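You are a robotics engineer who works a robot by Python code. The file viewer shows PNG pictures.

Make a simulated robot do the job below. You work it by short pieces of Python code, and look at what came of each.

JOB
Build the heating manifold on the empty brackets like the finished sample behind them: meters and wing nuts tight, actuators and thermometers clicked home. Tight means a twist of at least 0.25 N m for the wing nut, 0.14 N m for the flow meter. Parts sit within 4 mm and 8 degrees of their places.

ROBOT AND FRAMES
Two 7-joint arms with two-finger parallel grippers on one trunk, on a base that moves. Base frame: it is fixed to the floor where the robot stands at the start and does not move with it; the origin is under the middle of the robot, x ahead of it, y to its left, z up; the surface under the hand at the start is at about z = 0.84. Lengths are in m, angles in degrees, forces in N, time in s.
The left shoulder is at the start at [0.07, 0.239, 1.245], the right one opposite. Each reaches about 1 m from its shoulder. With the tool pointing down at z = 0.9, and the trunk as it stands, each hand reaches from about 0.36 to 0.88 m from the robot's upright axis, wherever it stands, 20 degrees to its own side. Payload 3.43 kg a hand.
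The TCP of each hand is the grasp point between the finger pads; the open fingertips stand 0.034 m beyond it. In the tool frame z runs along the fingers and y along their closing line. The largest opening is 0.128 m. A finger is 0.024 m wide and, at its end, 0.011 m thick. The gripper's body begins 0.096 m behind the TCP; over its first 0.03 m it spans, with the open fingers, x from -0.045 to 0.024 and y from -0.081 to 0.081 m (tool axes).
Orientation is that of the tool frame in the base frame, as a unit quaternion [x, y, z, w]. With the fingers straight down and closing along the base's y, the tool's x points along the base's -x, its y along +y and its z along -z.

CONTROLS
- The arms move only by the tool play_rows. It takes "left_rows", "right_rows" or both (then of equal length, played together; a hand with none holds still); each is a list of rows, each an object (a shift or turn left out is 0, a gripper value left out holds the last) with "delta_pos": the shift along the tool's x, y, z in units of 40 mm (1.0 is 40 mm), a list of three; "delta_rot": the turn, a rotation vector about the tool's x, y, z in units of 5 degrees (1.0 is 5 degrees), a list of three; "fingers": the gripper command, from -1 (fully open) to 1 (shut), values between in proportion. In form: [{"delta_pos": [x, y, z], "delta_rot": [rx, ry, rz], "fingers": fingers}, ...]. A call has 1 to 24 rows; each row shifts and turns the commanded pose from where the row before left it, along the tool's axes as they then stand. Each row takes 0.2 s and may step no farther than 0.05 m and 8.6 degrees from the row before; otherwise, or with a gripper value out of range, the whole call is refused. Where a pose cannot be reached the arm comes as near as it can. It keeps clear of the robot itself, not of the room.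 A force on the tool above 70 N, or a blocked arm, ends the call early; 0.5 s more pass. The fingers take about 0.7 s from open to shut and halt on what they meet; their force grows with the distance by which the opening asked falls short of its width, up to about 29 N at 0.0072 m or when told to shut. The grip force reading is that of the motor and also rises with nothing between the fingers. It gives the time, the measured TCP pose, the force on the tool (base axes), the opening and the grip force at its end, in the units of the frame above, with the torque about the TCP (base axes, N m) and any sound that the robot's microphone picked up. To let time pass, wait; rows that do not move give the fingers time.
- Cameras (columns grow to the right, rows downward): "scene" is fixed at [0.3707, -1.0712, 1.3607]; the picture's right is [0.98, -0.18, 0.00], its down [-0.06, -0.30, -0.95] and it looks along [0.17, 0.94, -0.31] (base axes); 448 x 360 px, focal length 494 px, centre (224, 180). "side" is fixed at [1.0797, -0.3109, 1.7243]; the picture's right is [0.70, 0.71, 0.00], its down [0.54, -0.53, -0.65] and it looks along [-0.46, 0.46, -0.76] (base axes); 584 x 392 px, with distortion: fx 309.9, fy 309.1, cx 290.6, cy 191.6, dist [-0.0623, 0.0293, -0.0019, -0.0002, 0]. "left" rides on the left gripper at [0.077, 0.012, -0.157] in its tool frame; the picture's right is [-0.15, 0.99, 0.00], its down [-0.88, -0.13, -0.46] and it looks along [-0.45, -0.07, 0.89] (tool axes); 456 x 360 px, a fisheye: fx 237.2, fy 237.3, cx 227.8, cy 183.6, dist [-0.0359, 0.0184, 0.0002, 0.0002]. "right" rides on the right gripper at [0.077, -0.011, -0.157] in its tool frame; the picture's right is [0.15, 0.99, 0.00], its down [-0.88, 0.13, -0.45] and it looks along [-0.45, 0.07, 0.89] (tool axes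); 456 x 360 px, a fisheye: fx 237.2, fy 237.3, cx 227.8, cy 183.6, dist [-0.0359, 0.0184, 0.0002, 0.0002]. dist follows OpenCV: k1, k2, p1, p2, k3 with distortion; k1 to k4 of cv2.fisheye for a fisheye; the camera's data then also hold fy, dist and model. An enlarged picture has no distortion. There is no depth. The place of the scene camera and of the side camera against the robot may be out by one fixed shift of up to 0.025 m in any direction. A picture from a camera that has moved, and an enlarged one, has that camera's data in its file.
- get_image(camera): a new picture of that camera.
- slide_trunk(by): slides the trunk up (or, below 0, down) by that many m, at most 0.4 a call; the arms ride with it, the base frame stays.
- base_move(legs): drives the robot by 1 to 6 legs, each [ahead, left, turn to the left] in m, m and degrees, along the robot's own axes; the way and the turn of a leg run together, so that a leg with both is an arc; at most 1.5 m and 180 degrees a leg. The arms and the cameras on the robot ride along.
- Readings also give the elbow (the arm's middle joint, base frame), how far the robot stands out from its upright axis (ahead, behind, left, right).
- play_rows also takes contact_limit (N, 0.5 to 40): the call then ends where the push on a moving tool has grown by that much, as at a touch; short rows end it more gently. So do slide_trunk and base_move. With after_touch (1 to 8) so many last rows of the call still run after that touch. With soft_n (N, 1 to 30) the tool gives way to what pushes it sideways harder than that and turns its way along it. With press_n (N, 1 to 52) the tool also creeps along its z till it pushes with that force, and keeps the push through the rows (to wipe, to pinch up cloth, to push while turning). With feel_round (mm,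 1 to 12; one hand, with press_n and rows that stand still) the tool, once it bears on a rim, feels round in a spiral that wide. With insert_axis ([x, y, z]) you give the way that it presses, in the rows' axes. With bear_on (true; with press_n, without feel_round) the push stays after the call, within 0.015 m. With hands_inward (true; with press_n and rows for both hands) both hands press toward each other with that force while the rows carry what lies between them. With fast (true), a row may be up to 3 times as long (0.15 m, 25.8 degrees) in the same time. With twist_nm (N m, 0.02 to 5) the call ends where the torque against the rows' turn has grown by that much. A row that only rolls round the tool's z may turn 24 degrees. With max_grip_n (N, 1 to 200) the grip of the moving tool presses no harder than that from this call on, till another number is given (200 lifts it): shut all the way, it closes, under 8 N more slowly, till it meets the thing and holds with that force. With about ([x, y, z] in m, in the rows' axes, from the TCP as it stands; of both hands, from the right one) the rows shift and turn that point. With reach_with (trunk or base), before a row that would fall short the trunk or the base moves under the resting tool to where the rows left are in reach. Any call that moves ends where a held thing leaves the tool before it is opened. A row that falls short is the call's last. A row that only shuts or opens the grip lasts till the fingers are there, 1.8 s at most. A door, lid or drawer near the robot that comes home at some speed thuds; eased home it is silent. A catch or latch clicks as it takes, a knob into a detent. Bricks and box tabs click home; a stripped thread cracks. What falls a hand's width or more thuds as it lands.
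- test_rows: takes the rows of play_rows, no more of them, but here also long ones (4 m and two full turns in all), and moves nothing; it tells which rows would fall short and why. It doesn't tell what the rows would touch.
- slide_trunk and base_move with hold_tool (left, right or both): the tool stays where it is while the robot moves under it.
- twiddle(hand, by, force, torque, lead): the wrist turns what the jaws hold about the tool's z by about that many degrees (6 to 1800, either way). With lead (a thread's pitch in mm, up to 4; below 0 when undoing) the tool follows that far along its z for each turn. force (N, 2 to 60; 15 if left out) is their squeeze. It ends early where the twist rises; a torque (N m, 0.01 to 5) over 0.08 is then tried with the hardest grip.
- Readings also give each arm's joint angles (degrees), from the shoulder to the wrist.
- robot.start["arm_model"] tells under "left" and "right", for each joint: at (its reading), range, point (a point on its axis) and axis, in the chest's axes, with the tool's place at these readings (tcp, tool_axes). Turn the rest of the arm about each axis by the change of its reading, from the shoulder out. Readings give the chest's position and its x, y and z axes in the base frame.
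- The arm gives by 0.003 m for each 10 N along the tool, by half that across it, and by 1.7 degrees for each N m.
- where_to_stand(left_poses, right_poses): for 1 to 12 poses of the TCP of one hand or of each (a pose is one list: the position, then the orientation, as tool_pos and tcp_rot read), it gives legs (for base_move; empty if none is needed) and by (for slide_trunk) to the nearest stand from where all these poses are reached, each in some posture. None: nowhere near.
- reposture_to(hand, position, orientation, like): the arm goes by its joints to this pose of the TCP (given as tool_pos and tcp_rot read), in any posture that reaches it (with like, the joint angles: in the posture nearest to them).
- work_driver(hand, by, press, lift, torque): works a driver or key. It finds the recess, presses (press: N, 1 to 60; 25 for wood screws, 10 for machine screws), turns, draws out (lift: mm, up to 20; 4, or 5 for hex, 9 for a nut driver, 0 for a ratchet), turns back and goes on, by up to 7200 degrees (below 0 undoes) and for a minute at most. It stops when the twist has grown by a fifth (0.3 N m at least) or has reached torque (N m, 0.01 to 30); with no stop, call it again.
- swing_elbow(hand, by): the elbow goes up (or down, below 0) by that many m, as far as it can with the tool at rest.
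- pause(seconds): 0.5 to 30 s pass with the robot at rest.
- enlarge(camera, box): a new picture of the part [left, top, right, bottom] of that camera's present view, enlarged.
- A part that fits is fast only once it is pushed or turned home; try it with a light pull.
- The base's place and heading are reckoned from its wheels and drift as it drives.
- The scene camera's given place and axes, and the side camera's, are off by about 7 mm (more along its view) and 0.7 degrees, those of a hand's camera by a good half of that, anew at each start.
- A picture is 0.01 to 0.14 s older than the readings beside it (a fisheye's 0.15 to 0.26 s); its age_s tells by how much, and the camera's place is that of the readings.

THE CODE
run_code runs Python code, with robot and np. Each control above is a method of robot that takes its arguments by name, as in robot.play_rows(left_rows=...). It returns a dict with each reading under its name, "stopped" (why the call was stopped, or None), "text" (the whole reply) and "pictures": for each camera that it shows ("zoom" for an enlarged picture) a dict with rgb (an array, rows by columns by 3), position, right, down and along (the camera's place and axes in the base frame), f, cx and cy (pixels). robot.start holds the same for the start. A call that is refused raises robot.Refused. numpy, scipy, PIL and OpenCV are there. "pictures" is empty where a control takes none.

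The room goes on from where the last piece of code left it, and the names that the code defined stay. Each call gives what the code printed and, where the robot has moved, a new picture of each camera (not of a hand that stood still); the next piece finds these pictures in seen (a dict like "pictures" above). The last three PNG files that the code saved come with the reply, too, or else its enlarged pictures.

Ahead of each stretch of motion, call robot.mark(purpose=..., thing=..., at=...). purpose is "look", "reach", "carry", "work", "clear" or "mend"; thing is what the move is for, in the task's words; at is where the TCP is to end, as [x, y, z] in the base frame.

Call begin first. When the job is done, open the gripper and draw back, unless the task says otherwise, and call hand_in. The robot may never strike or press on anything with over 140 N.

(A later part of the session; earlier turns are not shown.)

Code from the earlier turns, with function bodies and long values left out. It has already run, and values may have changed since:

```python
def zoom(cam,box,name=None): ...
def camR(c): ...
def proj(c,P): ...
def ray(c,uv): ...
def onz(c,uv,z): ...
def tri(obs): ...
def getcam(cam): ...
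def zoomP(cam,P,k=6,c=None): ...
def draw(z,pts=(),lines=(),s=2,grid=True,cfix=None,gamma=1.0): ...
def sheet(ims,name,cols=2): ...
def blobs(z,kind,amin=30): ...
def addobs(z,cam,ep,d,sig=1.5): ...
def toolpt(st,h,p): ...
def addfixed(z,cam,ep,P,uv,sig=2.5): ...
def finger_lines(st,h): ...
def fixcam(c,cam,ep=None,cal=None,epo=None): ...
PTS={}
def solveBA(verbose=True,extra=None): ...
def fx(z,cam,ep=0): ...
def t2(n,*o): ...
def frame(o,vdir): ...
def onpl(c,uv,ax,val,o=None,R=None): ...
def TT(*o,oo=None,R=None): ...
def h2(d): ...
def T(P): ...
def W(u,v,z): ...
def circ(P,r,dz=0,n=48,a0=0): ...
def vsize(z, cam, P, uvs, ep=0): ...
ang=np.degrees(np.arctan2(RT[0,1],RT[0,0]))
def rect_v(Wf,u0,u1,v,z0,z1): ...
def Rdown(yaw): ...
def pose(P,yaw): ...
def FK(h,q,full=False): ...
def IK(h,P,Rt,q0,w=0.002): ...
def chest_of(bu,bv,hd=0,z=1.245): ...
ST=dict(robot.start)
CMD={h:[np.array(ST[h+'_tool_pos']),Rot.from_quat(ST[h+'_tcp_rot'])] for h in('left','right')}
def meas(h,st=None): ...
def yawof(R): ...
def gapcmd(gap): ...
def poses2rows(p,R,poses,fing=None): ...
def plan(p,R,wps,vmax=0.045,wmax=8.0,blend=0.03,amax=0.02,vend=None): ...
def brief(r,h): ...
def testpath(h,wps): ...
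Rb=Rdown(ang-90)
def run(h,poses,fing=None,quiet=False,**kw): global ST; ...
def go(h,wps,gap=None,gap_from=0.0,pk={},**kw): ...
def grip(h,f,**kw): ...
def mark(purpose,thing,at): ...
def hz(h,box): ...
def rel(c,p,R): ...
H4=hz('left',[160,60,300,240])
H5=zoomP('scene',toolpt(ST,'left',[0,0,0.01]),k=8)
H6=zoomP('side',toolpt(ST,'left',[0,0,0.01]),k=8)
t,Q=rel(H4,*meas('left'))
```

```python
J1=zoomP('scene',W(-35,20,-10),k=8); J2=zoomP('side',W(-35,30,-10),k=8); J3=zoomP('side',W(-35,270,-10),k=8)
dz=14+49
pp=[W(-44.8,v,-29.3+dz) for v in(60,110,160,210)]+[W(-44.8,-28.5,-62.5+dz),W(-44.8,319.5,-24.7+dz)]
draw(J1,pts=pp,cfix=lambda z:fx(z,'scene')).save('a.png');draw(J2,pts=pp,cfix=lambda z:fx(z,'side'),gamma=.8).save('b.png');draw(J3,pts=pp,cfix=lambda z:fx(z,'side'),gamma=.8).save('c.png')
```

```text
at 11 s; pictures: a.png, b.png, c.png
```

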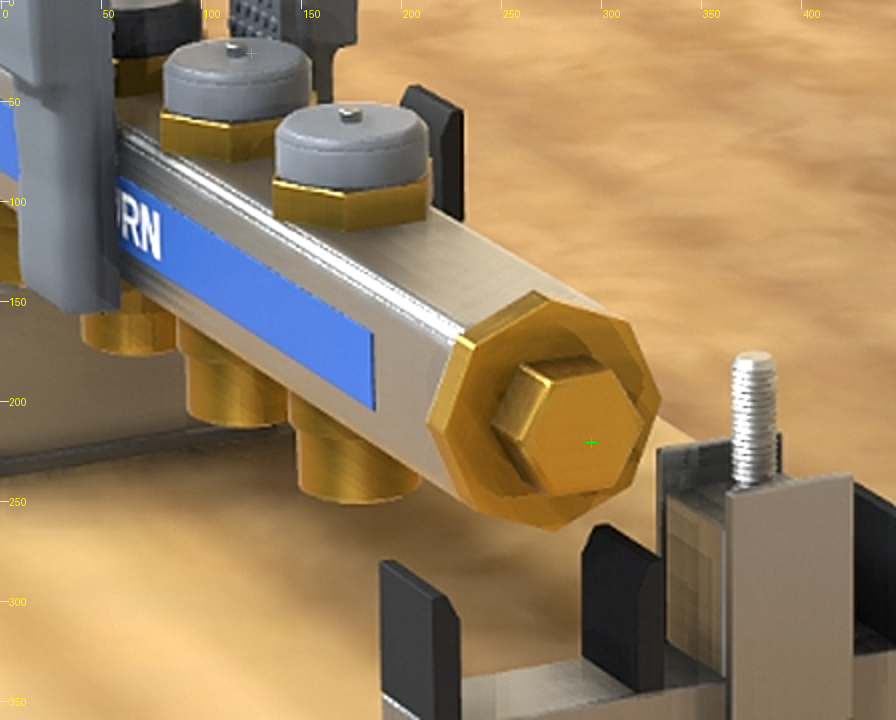

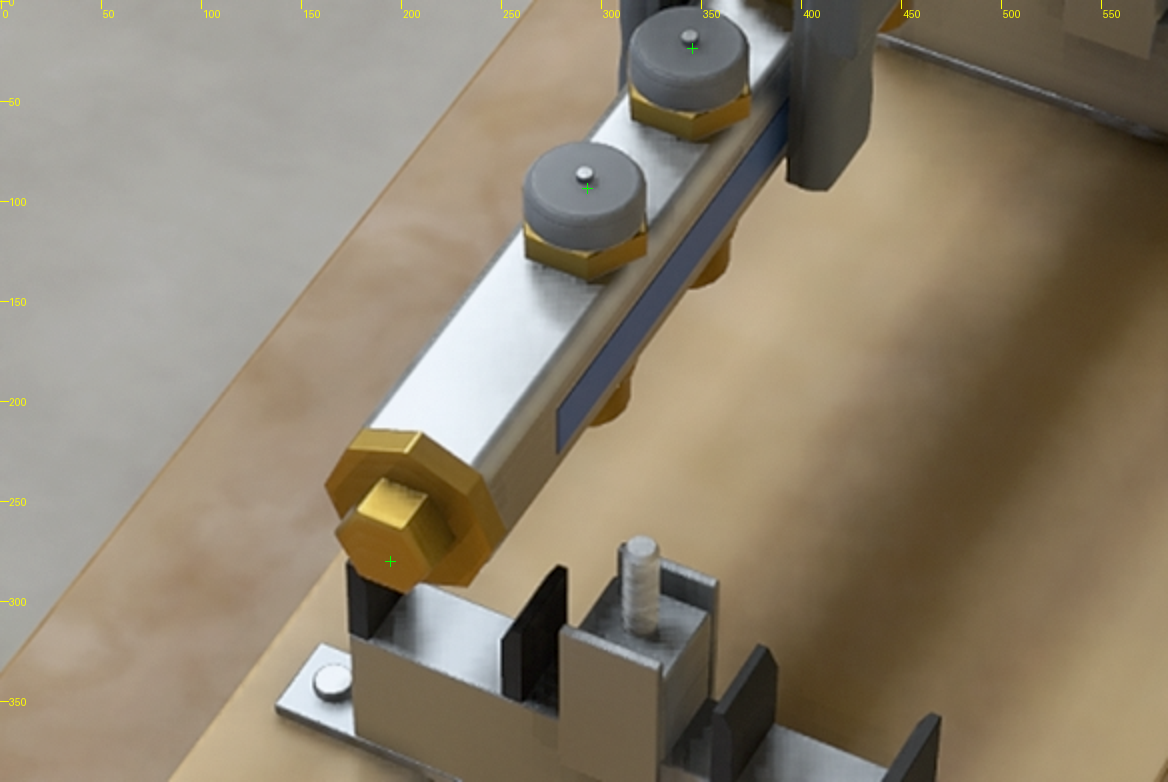

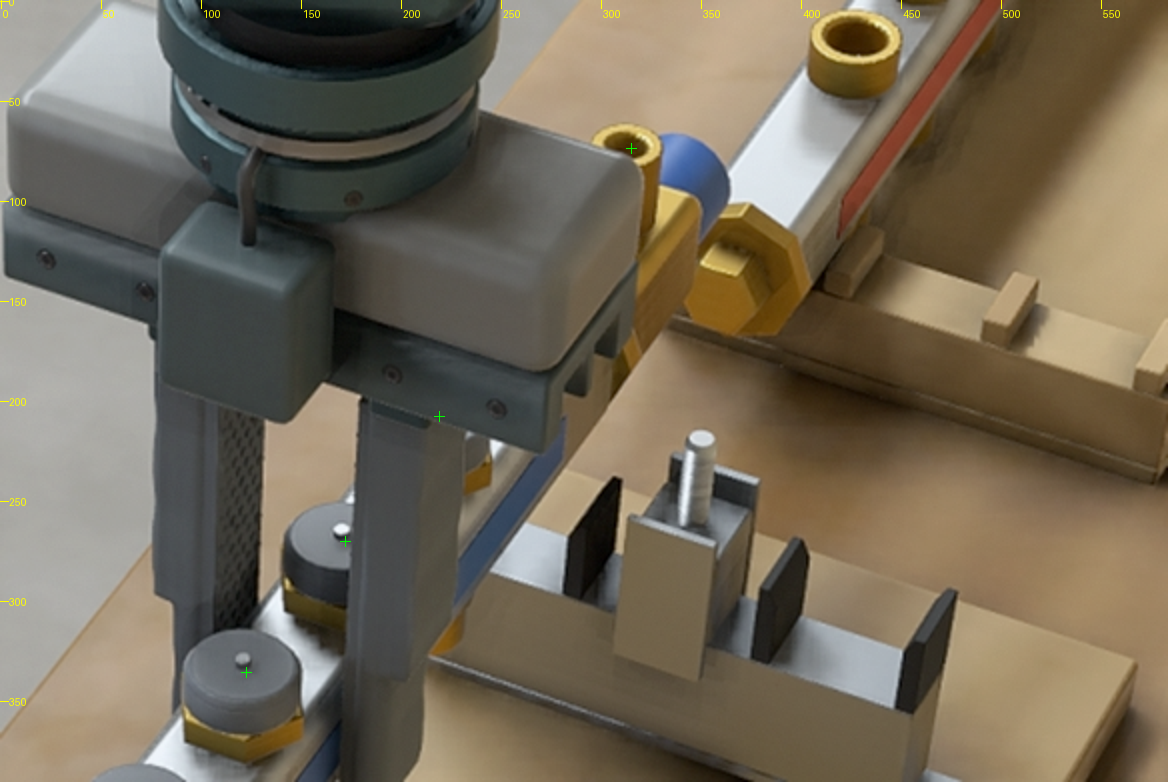

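```python
def d2(u,v): return (u/2-.5,v/2-.5)
print('v1',TT((J1,'scene',d2(349,111)),(J2,'side',d2(585,173))))
print('v2',TT((J1,'scene',d2(232,47)),(J2,'side',d2(690,36))))
print('plug',TT((J1,'scene',d2(586,431)),(J2,'side',d2(381,545))))
print('stud',TT((J1,'scene',d2(754,357)),(J2,'side',d2(643,546))))
print('v3',onpl(fx(J3,'side'),d2(342,529),2,34),'pocket',onpl(fx(J3,'side'),d2(628,143),2,38),'studL',onpl(fx(J3,'side'),d2(702,438),2,0))
J4=zoomP('scene',W(-35,270,-10),k=8); J5=hz('left',[150,0,350,120])
draw(J4,pts=pp,cfix=lambda z:fx(z,'scene')).save('a.png');draw(J5,pts=pp+[PTS['studL'],PTS['sLf']],cfix=lambda z:fx(z,'left')).save('b.png')
```

```text
v1 (array([-46.9,  62.7,  35.1]), [0.1, 0.1])
v2 (array([-47.1, 113. ,  34.4]), [0.2, 0.2])
plug (array([-46.7, -28.7,   3.5]), [0.9, 0.9])
stud (array([ 0.2, -0.1,  0.8]), [0.1, 0.1])
v3 [-47.1427 163.127   34.    ] pocket [-46.6362 321.6294  38.    ] studL [ -0.7354 270.5588   0.    ]
at 11 s; pictures: a.png, b.png
```

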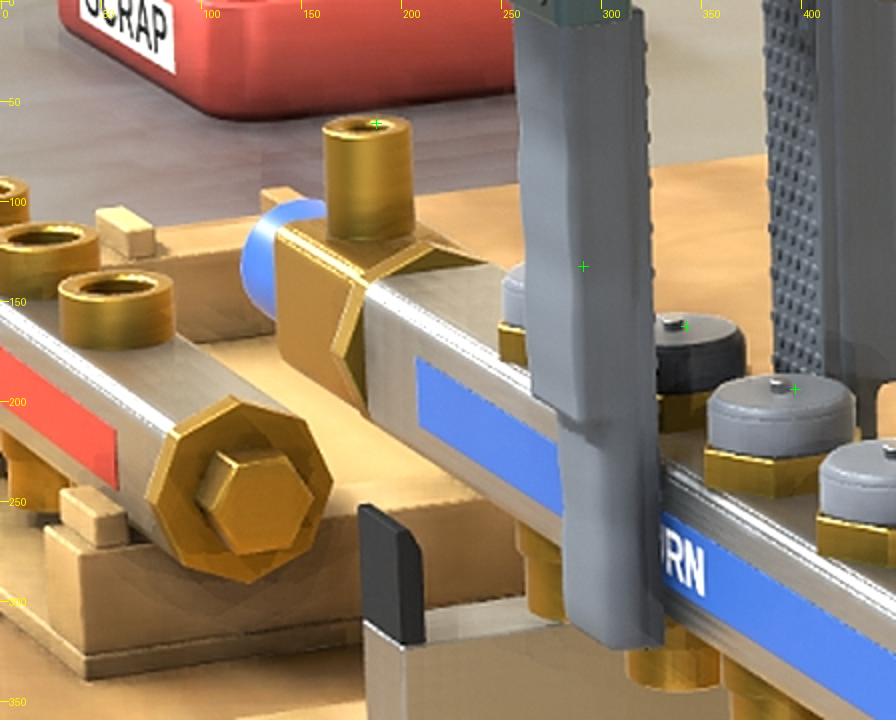

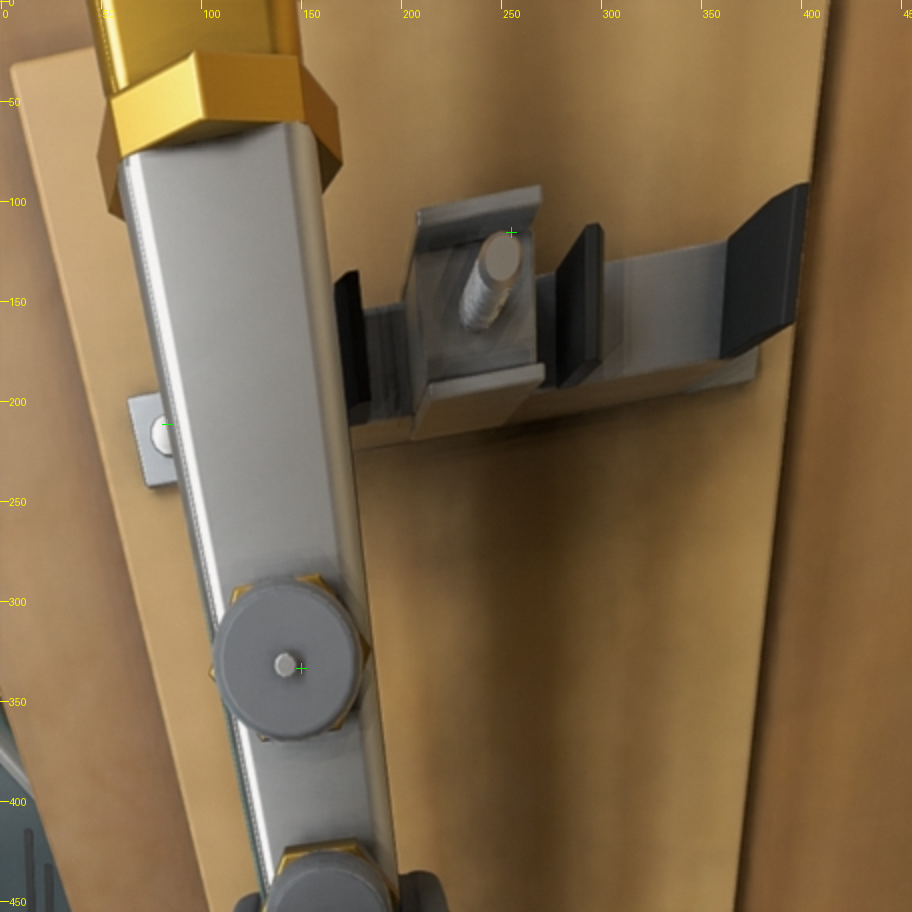

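```python
r=go('left',[(W(-43.3,140.3,4),Rb),(W(-43.3,140.3,-30),Rb)],pk=dict(vmax=0.006,blend=0.003,amax=0.01),contact_limit=11)
```

```text
t=13.6 left T=[-44.8 139.1 -23.1] yaw=-89.8 tilt=[0. 0.] F=[-1.0, 0.5, -8.4] M=[-0.12, -0.08, 0.11] gap=31.6 grip=29.0 q=[-57.7, 136.8, 28.2, 116.8, 96.8, -46.5, -15.1] STOP: stopped in row 8 (left hand): the force on the tool changed by as much as was asked; the commanded pose now lies on the row's line, as far along as the tool got
    ["left joints allow a turn about the tool's z of: [150.0, -190.0]", "stopped in row 8 (left hand): the force on the tool changed by as much as was asked; the commanded pose now lies on the row's line, as far along as the tool got"]
    err vs cmd [0. 0. 0.] [0. 0. 0.] rows 8
at 14 s; pictures: scene, left, side
```

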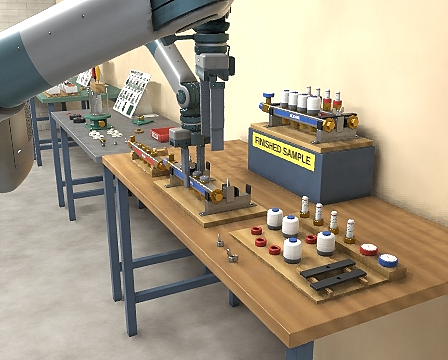

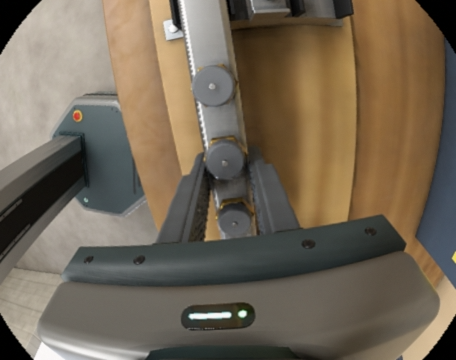

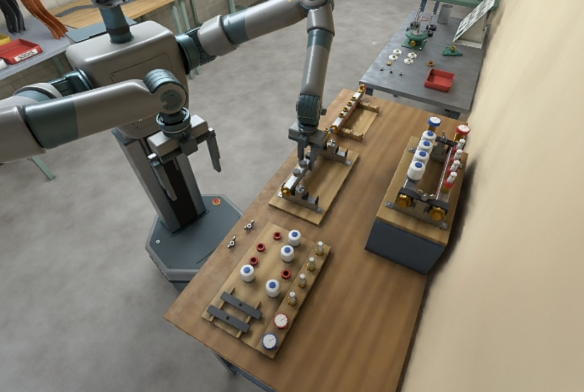

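```python
CMD['left']=[W(-43.3,140.3,-24.5),Rb]
J1=zoomP('scene',W(-35,20,-30),k=8); J2=zoomP('side',W(-35,30,-30),k=8); J3=zoomP('scene',W(-35,270,-30),k=8)
dz=24.5
pp=[W(-44.8,v,-29.3+dz) for v in(60,110,160,210)]+[W(-44.8,-31,-62+dz),W(-44.8,319.5,-24.7+dz)]
draw(J1,pts=pp,cfix=lambda z:fx(z,'scene')).save('a.png');draw(J2,pts=pp,cfix=lambda z:fx(z,'side'),gamma=.8).save('b.png');draw(J3,pts=pp,cfix=lambda z:fx(z,'scene'),gamma=.8).save('c.png')
```

```text
at 14 s; pictures: a.png, b.png, c.png
```

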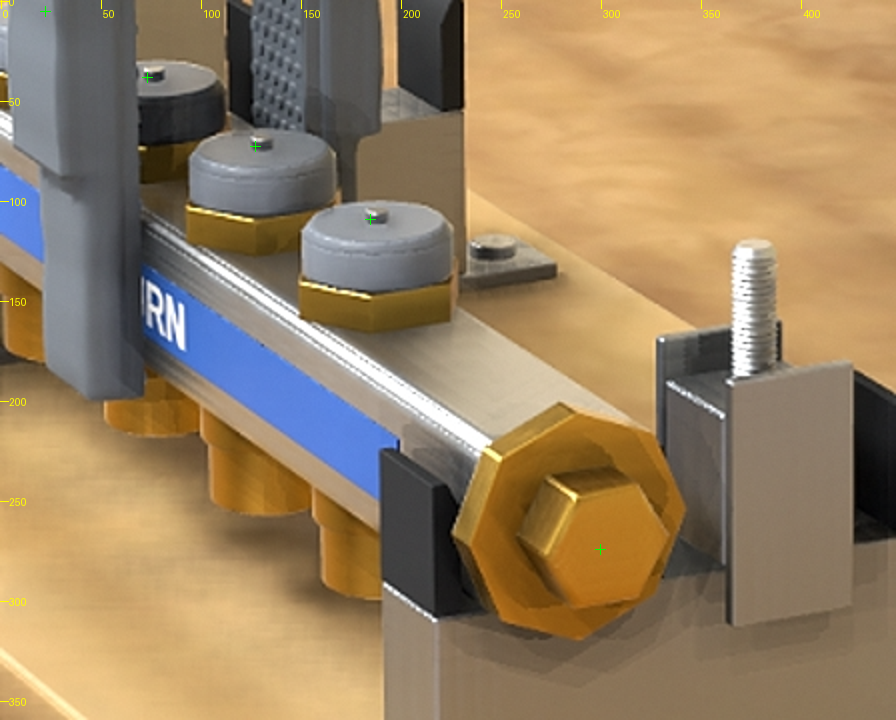

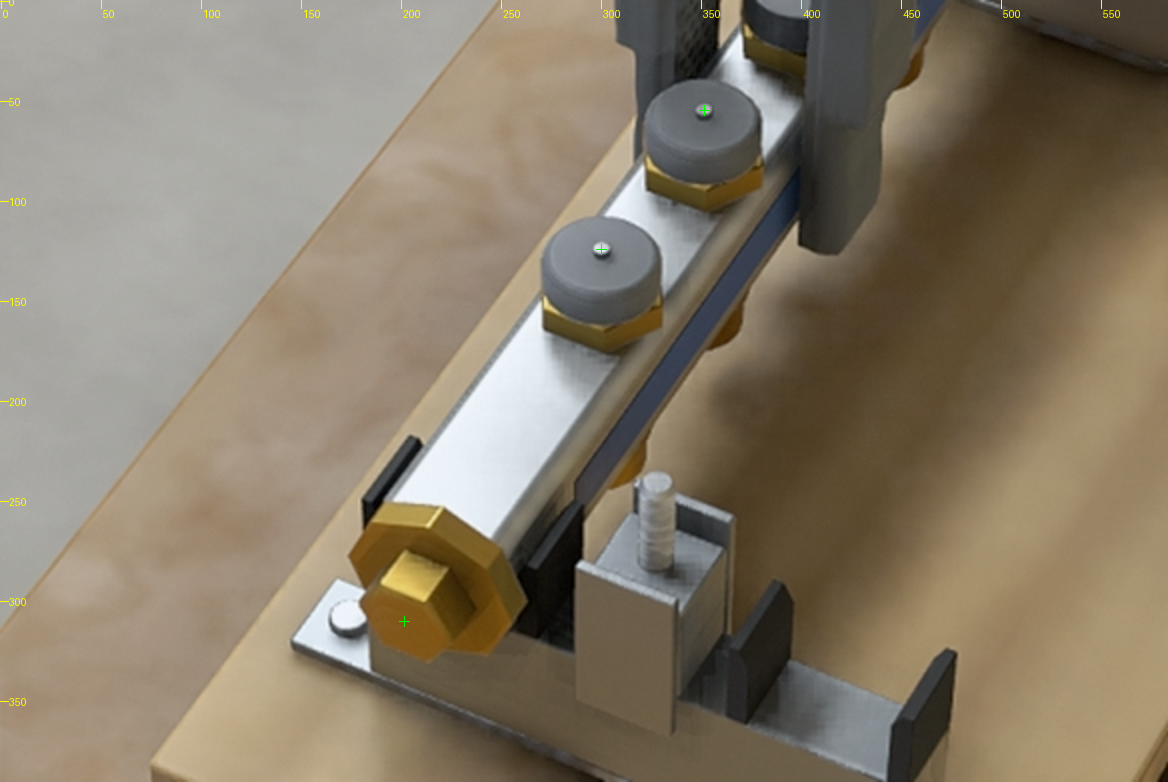

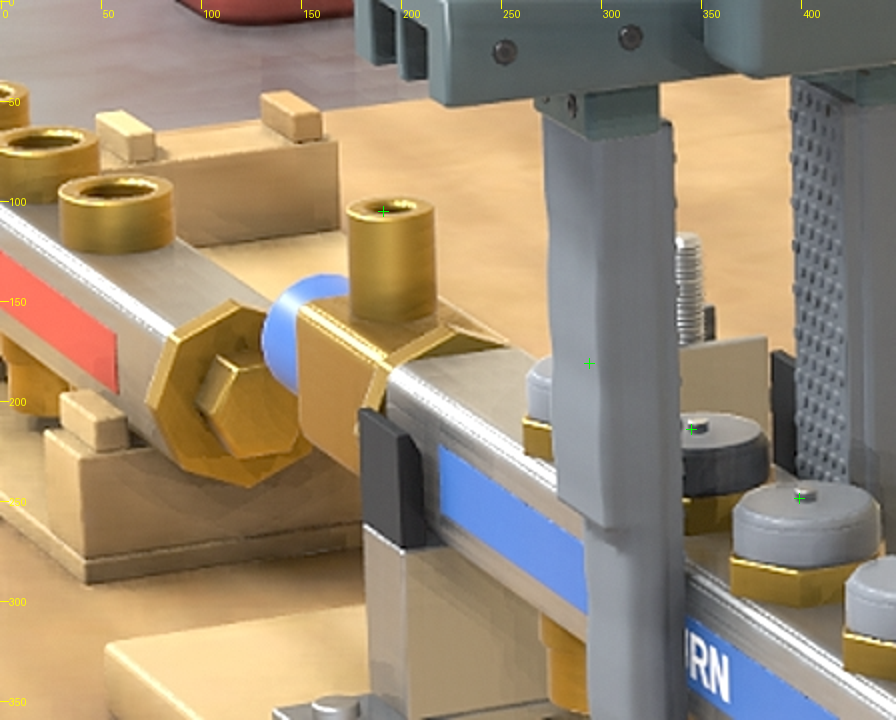

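```python
mark('clear','return bar',W(-43.3,140.3,50))
r=grip('left',gapcmd(0.058),quiet=True)
mark('reach','flow bar',W(-45.4,586,-49))
r=go('left',[(W(-43.3,140.3,60),Rb),(W(-45.6,586,60),Rb),(W(-45.6,586,-49),Rb,0.03)],pk=dict(blend=0.04,amax=0.015))
```

```text
t=19.1 left T=[-45.9 584.9 -47. ] yaw=-90.0 tilt=[0.16 0.02] F=[0.6, -0.4, 0.2] M=[0.02, -0.02, -0.02] gap=57.6 grip=0.0 q=[-15.3, 72.1, 22.6, 83.8, 72.1, -94.1, -85.9]
    ["left joints allow a turn about the tool's z of: [80.0, -270.0]"]
    err vs cmd [-0.3 -1.1  2. ] [ 0.02 -0.16  0.03] rows 18
at 19 s; pictures: scene, left, side
```

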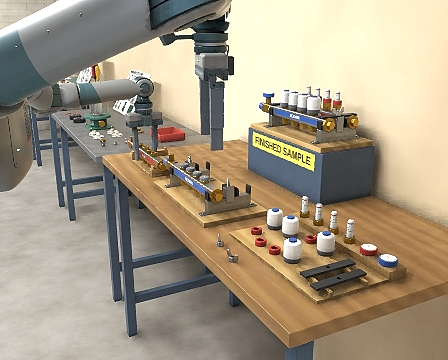

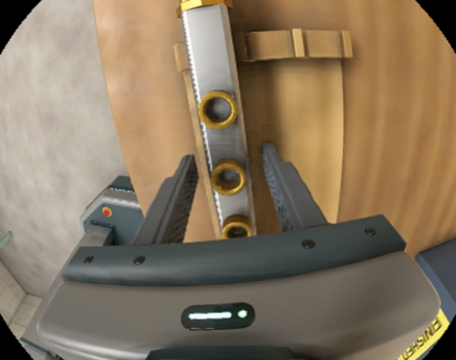

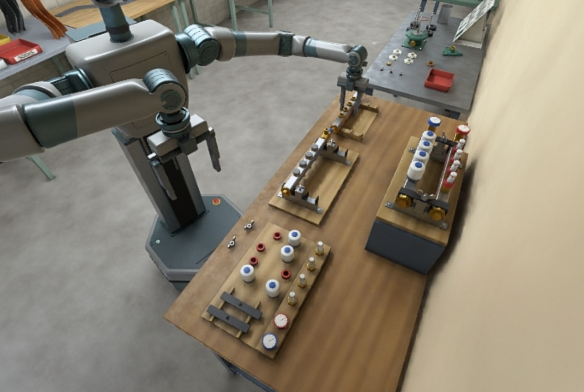

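```python
r=grip('left',1.0)
mark('carry','flow bar',W(46,157.4,-24.5))
r=go('left',[(W(-45.6,586,75),Rb,0.03),(W(46,440,75),Rb),(W(46,157.4,75),Rb),(W(46,157.4,12),Rb,0.03)],pk=dict(blend=0.04,amax=0.015))
J1=zoomP('scene',W(45,30,-10),k=8); J2=zoomP('side',W(45,30,-10),k=8); J3=zoomP('scene',W(45,290,0),k=8)
dz=12+49
pp=[W(45.2,v,-34.3+dz) for v in(60,110,160,210)]+[W(45.2,-31,-62+dz),W(45.2,319,-24.7+dz)]
draw(J1,pts=pp,cfix=lambda z:fx(z,'scene')).save('a.png');draw(J2,pts=pp,cfix=lambda z:fx(z,'side'),gamma=.8).save('b.png');draw(J3,pts=pp,cfix=lambda z:fx(z,'scene'),gamma=.8).save('c.png')
```

```text
t=20.1 left T=[-45.9 584.9 -47.2] yaw=-90.0 tilt=[ 0.09 -0.07] F=[-0.9, -1.4, 0.1] M=[-0.04, -0.1, -0.01] gap=31.7 grip=28.9 q=[-15.2, 72.1, 22.4, 83.7, 72.1, -94.1, -86.0]
    ["left joints allow a turn about the tool's z of: [80.0, -270.0]"]
    err vs cmd [-0.3 -1.1  1.8] [-0.07 -0.09  0.03] rows 1
t=24.4 left T=[ 44.7 156.5  13.1] yaw=-89.8 tilt=[ 0.14 -0.39] F=[0.5, 0.5, -10.9] M=[-0.08, -0.01, 0.02] gap=31.7 grip=28.8 q=[-57.8, 137.4, 30.6, 100.4, 111.1, -52.2, -35.1]
    ["left joints allow a turn about the tool's z of: [140.0, -210.0]"]
    err vs cmd [-1.3 -0.9  1.1] [-0.39 -0.14  0.19] rows 19
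at 24 s; pictures: scene, left, side, a.png, b.png, c.png
```

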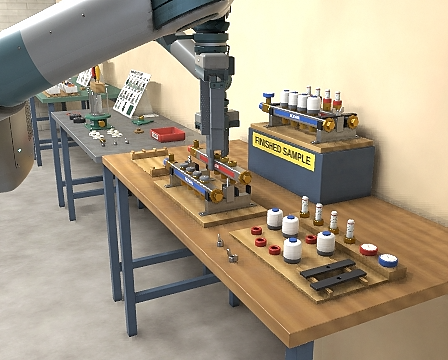

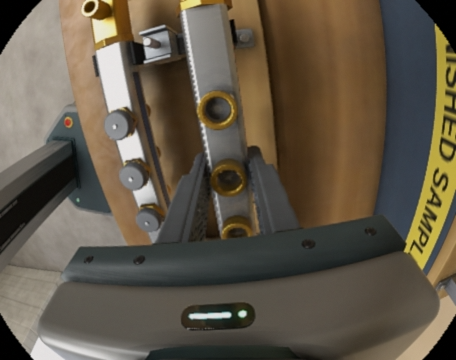

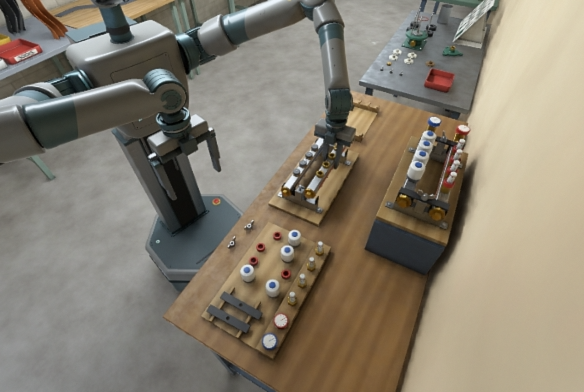

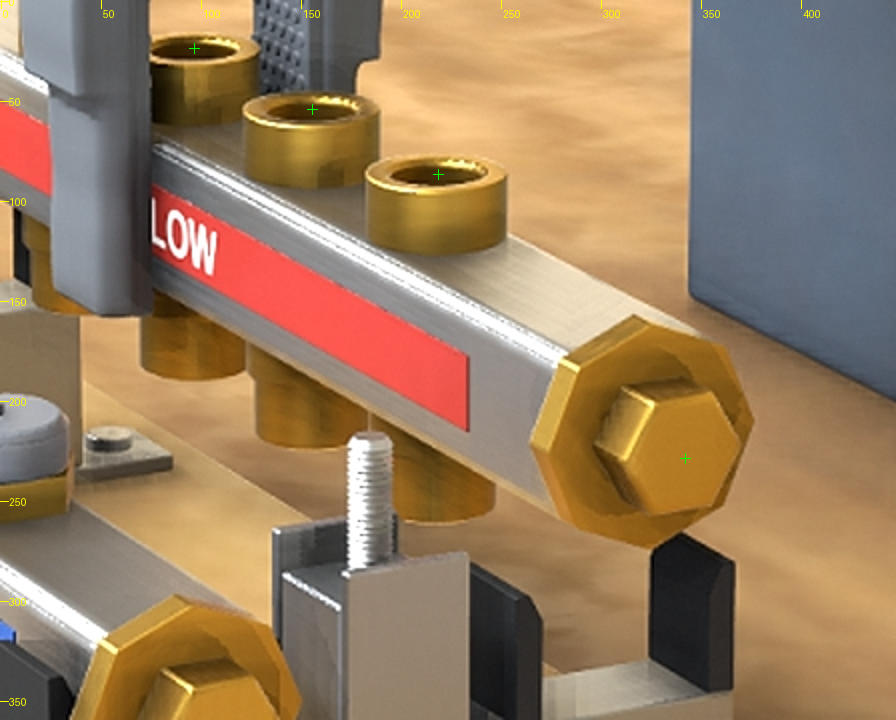

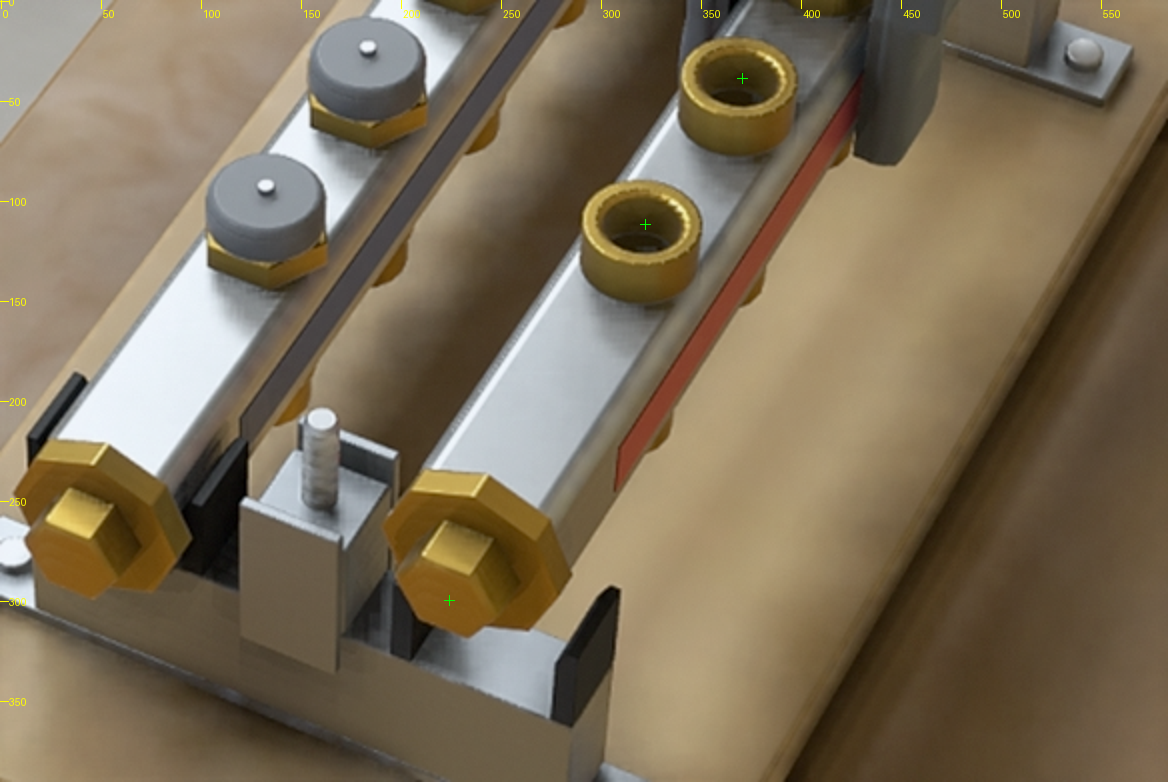

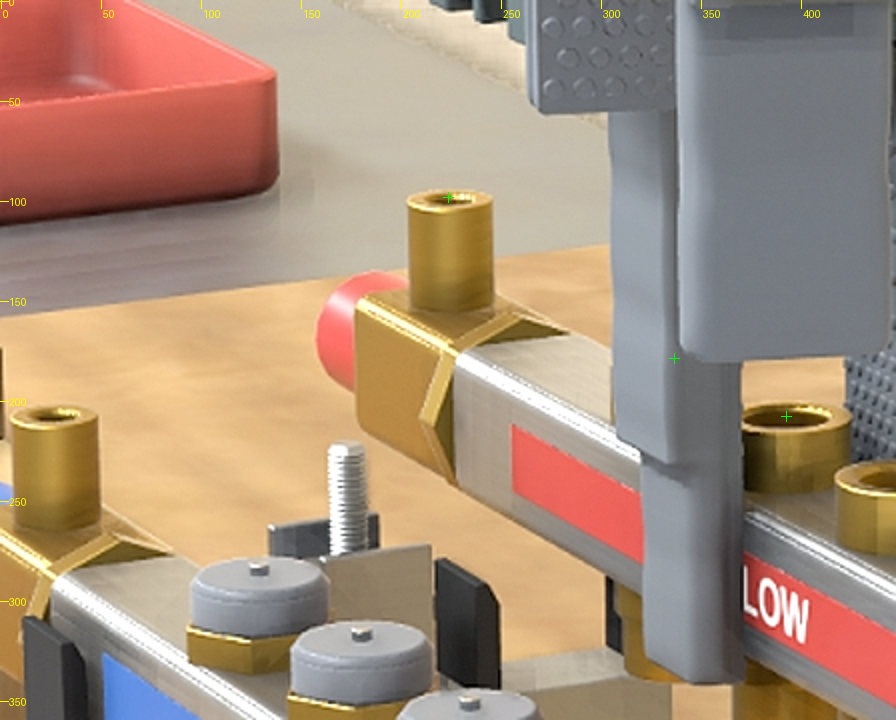

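```python
r=go('left',[(W(46.2,158,4),Rb),(W(46.2,158,-30),Rb)],pk=dict(vmax=0.006,blend=0.003,amax=0.01),contact_limit=11)
CMD['left']=[W(46.2,158,-24.5),Rb]
J1=zoomP('scene',W(45,30,-30),k=8); J2=zoomP('side',W(45,30,-30),k=8); J3=zoomP('scene',W(45,290,-30),k=8)
dz=25
pp=[W(45.2,v,-34.3+dz) for v in(60,110,160,210)]+[W(45.2,-31,-62+dz),W(45.2,319,-24.7+dz)]
draw(J1,pts=pp,cfix=lambda z:fx(z,'scene')).save('a.png');draw(J2,pts=pp,cfix=lambda z:fx(z,'side'),gamma=.8).save('b.png');draw(J3,pts=pp,cfix=lambda z:fx(z,'scene'),gamma=.8).save('c.png')
```

```text
t=26.9 left T=[ 45.1 156.4 -22.6] yaw=-89.8 tilt=[0.07 0.09] F=[-1.0, -1.3, -6.8] M=[0.0, 0.03, 0.01] gap=31.7 grip=29.1 q=[-61.8, 138.2, 30.1, 99.3, 108.9, -48.9, -33.9] STOP: stopped in row 8 (left hand): the force on the tool changed by as much as was asked; the commanded pose now lies on the row's line, as far along as the tool got
    ["left joints allow a turn about the tool's z of: [140.0, -210.0]", "stopped in row 8 (left hand): the force on the tool changed by as much as was asked; the commanded pose now lies on the row's line, as far along as the tool got"]
    err vs cmd [0. 0. 0.] [0. 0. 0.] rows 8
at 27 s; pictures: scene, left, side, a.png, b.png, c.png
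```

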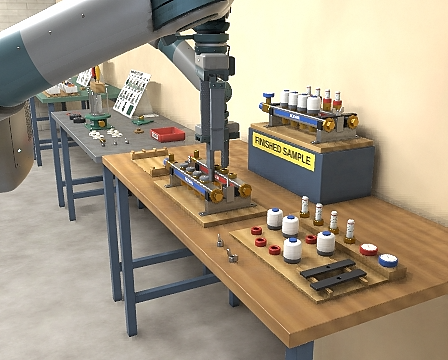

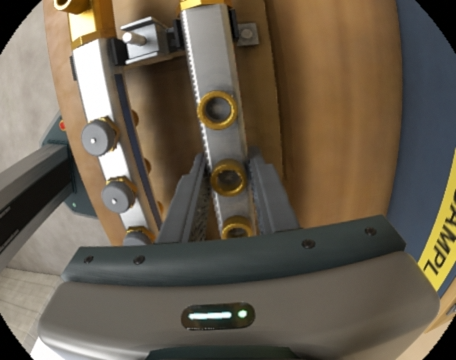

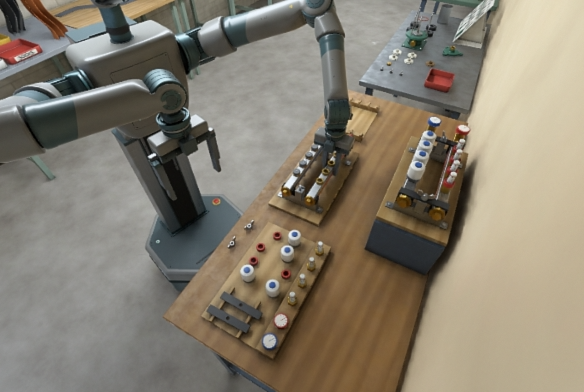

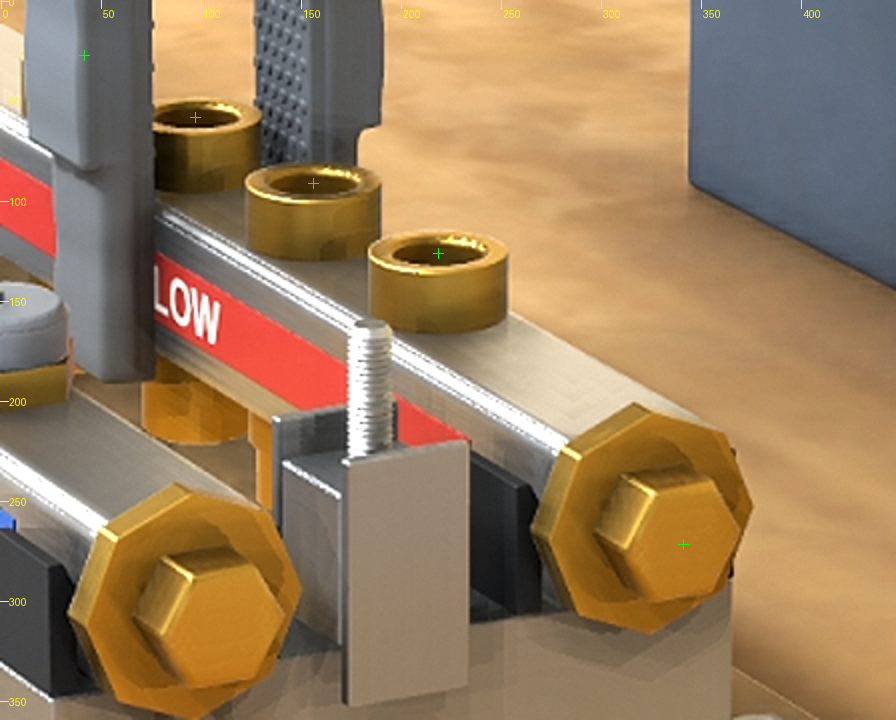

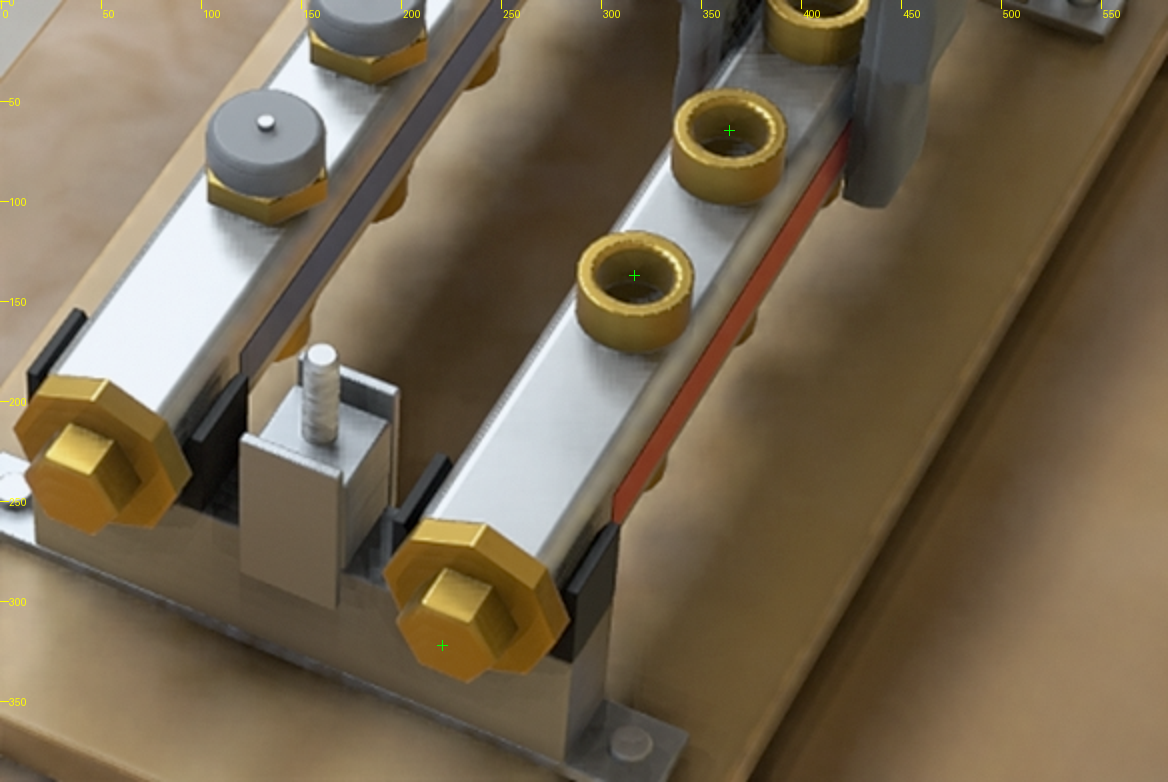

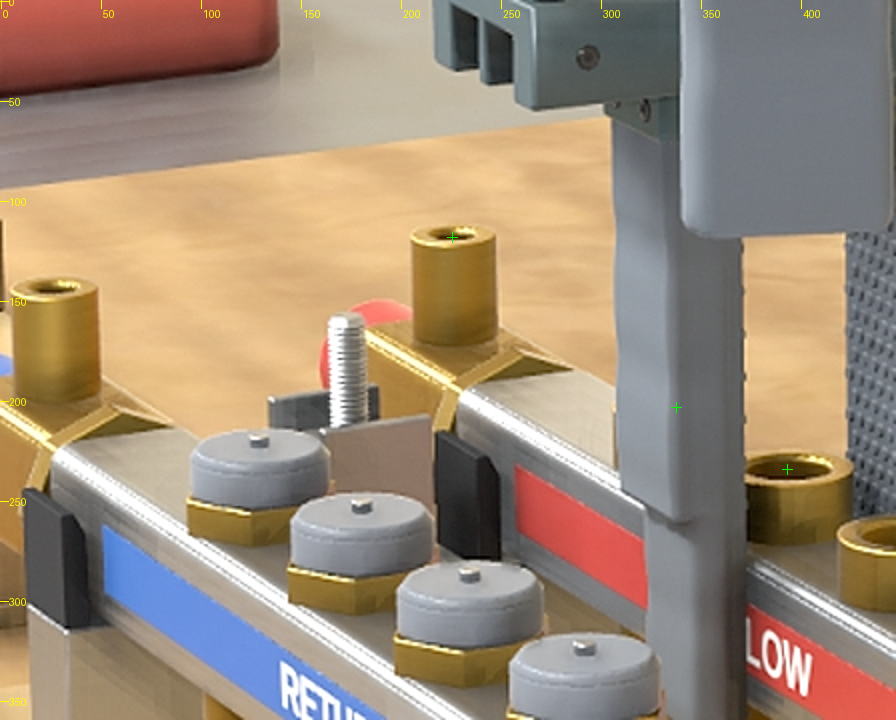

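```python
park=np.array([0.38,0.54,1.16])
mark('clear','flow bar',park)
r=grip('left',gapcmd(0.058),quiet=True)
r=go('left',[(W(46.2,158,70),Rb),(park,Rb)],pk=dict(blend=0.04,amax=0.015))
def virt(P,yaw,bu,bv,hd=0):
    c,Rc=chest_of(bu,bv,hd,z=0); return (Rc.T@(np.array(P)-c), Rdown(yaw-ang-hd))
route=[((27,-411,20),0),((27,-411,-55),0),((0,270,60),0),((0,270,10),0),((16,-460,20),0),((16,-460,-55),0),((0,0,10),0),((-119,-252,-70),0),((0,270,20),0),((0,270,20),-170),((0,270,60),0),((149,-334,-45),0),((45,210,30),0),((-5,-325,-40),-90),((-45,210,30),-90),((-45,60,30),-90),((150,-459,-45),-90),((-45,320,35),-90),((150,-399,-45),-90),((45,320,35),-90)]
for bu,bv in[(-490,100),(-490,60),(-520,90)]:
    print(bu,bv,testpath('right',[virt(W(*p),ang+y,bu,bv) for p,y in route[:11]]))
    print(bu,bv,testpath('right',[virt(W(*p),ang+y,bu,bv) for p,y in route[11:]]))
```

```text
t=30.6 left T=[-121.8  380.   213.1] yaw=-89.8 tilt=[ 0.09 -0.07] F=[-0.6, 0.0, -0.3] M=[0.02, -0.03, 0.02] gap=57.9 grip=0.1 q=[9.5, 88.2, 18.3, 118.8, 102.5, -114.8, -41.8]
    ["left joints allow a turn about the tool's z of: [130.0, -210.0]"]
    err vs cmd [-1.6 -1.   2.5] [-0.07 -0.09  0.19] rows 12
-490 100 every row is in reach
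Traceback (most recent call last):
  File "code37", line 11, in <module>
    print(bu,bv,testpath('right',[virt(W(*p),ang+y,bu,bv) for p,y in route[11:]]))
                ~~~~~~~~^^^^^^^^^^^^^^^^^^^^^^^^^^^^^^^^^^^^^^^^^^^^^^^^^^^^^^^^^
  File "code23", line 47, in testpath
    return robot.test_rows(**{h+'_rows':rows})['text']
           ~~~~~~~~~~~~~~~^^^^^^^^^^^^^^^^^^^^
Refused: row 8 goes too far
at 31 s; pictures: scene, left, side
```

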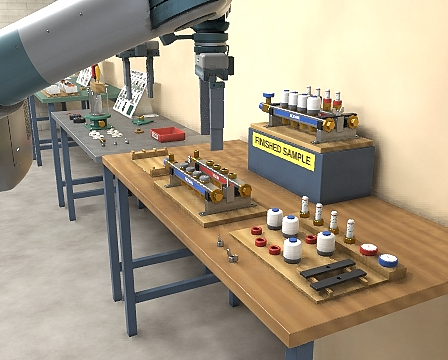

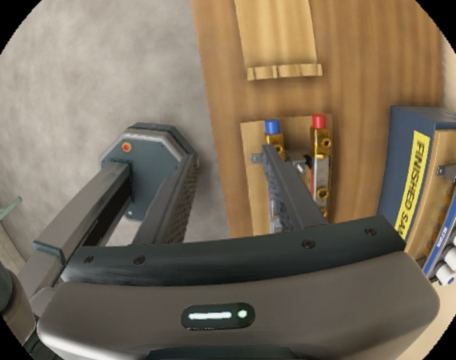

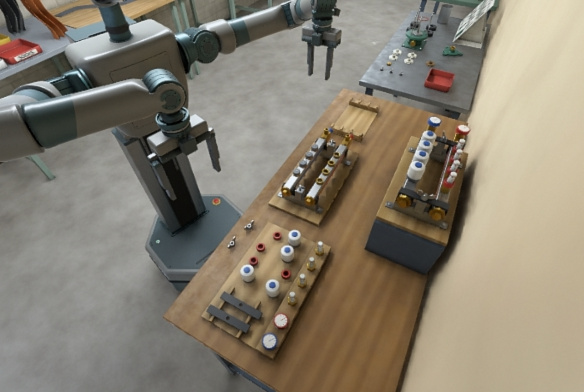

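```python
for bu,bv in[(-490,100),(-490,60),(-520,90)]:
    for part in(route[:11],route[11:16],route[16:]):
        print(bu,bv,testpath('right',[virt(W(*p),ang+y,bu,bv) for p,y in part]))
K1=zoomP('side',W(0,110,-10),k=6.5);K2=zoomP('side',W(0,260,-10),k=6.5);K3=zoomP('scene',W(0,130,-10),k=7);K4=zoomP('scene',W(0,280,-10),k=7)
pp=[W(45.2,v,-9.3) for v in(60,110,160,210)]+[W(-44.8,v,-4.3) for v in(60,110,160,210)]+[W(45.2,319,0.3),W(-44.8,319,0.3),PTS['studL'],PTS['studR']]
draw(K1,pts=pp,cfix=lambda z:fx(z,'side')).save('a.png');draw(K2,pts=pp,cfix=lambda z:fx(z,'side')).save('b.png');draw(K3,pts=pp,cfix=lambda z:fx(z,'scene')).save('c.png')
```

```text
-490 100 every row is in reach
-490 100 every row is in reach
-490 100 every row is in reach
-490 60 every row is in reach
-490 60 every row is in reach
-490 60 every row is in reach
-520 90 every row is in reach
-520 90 every row is in reach
-520 90 every row is in reach
at 31 s; pictures: scene, side, a.png, b.png, c.png
```

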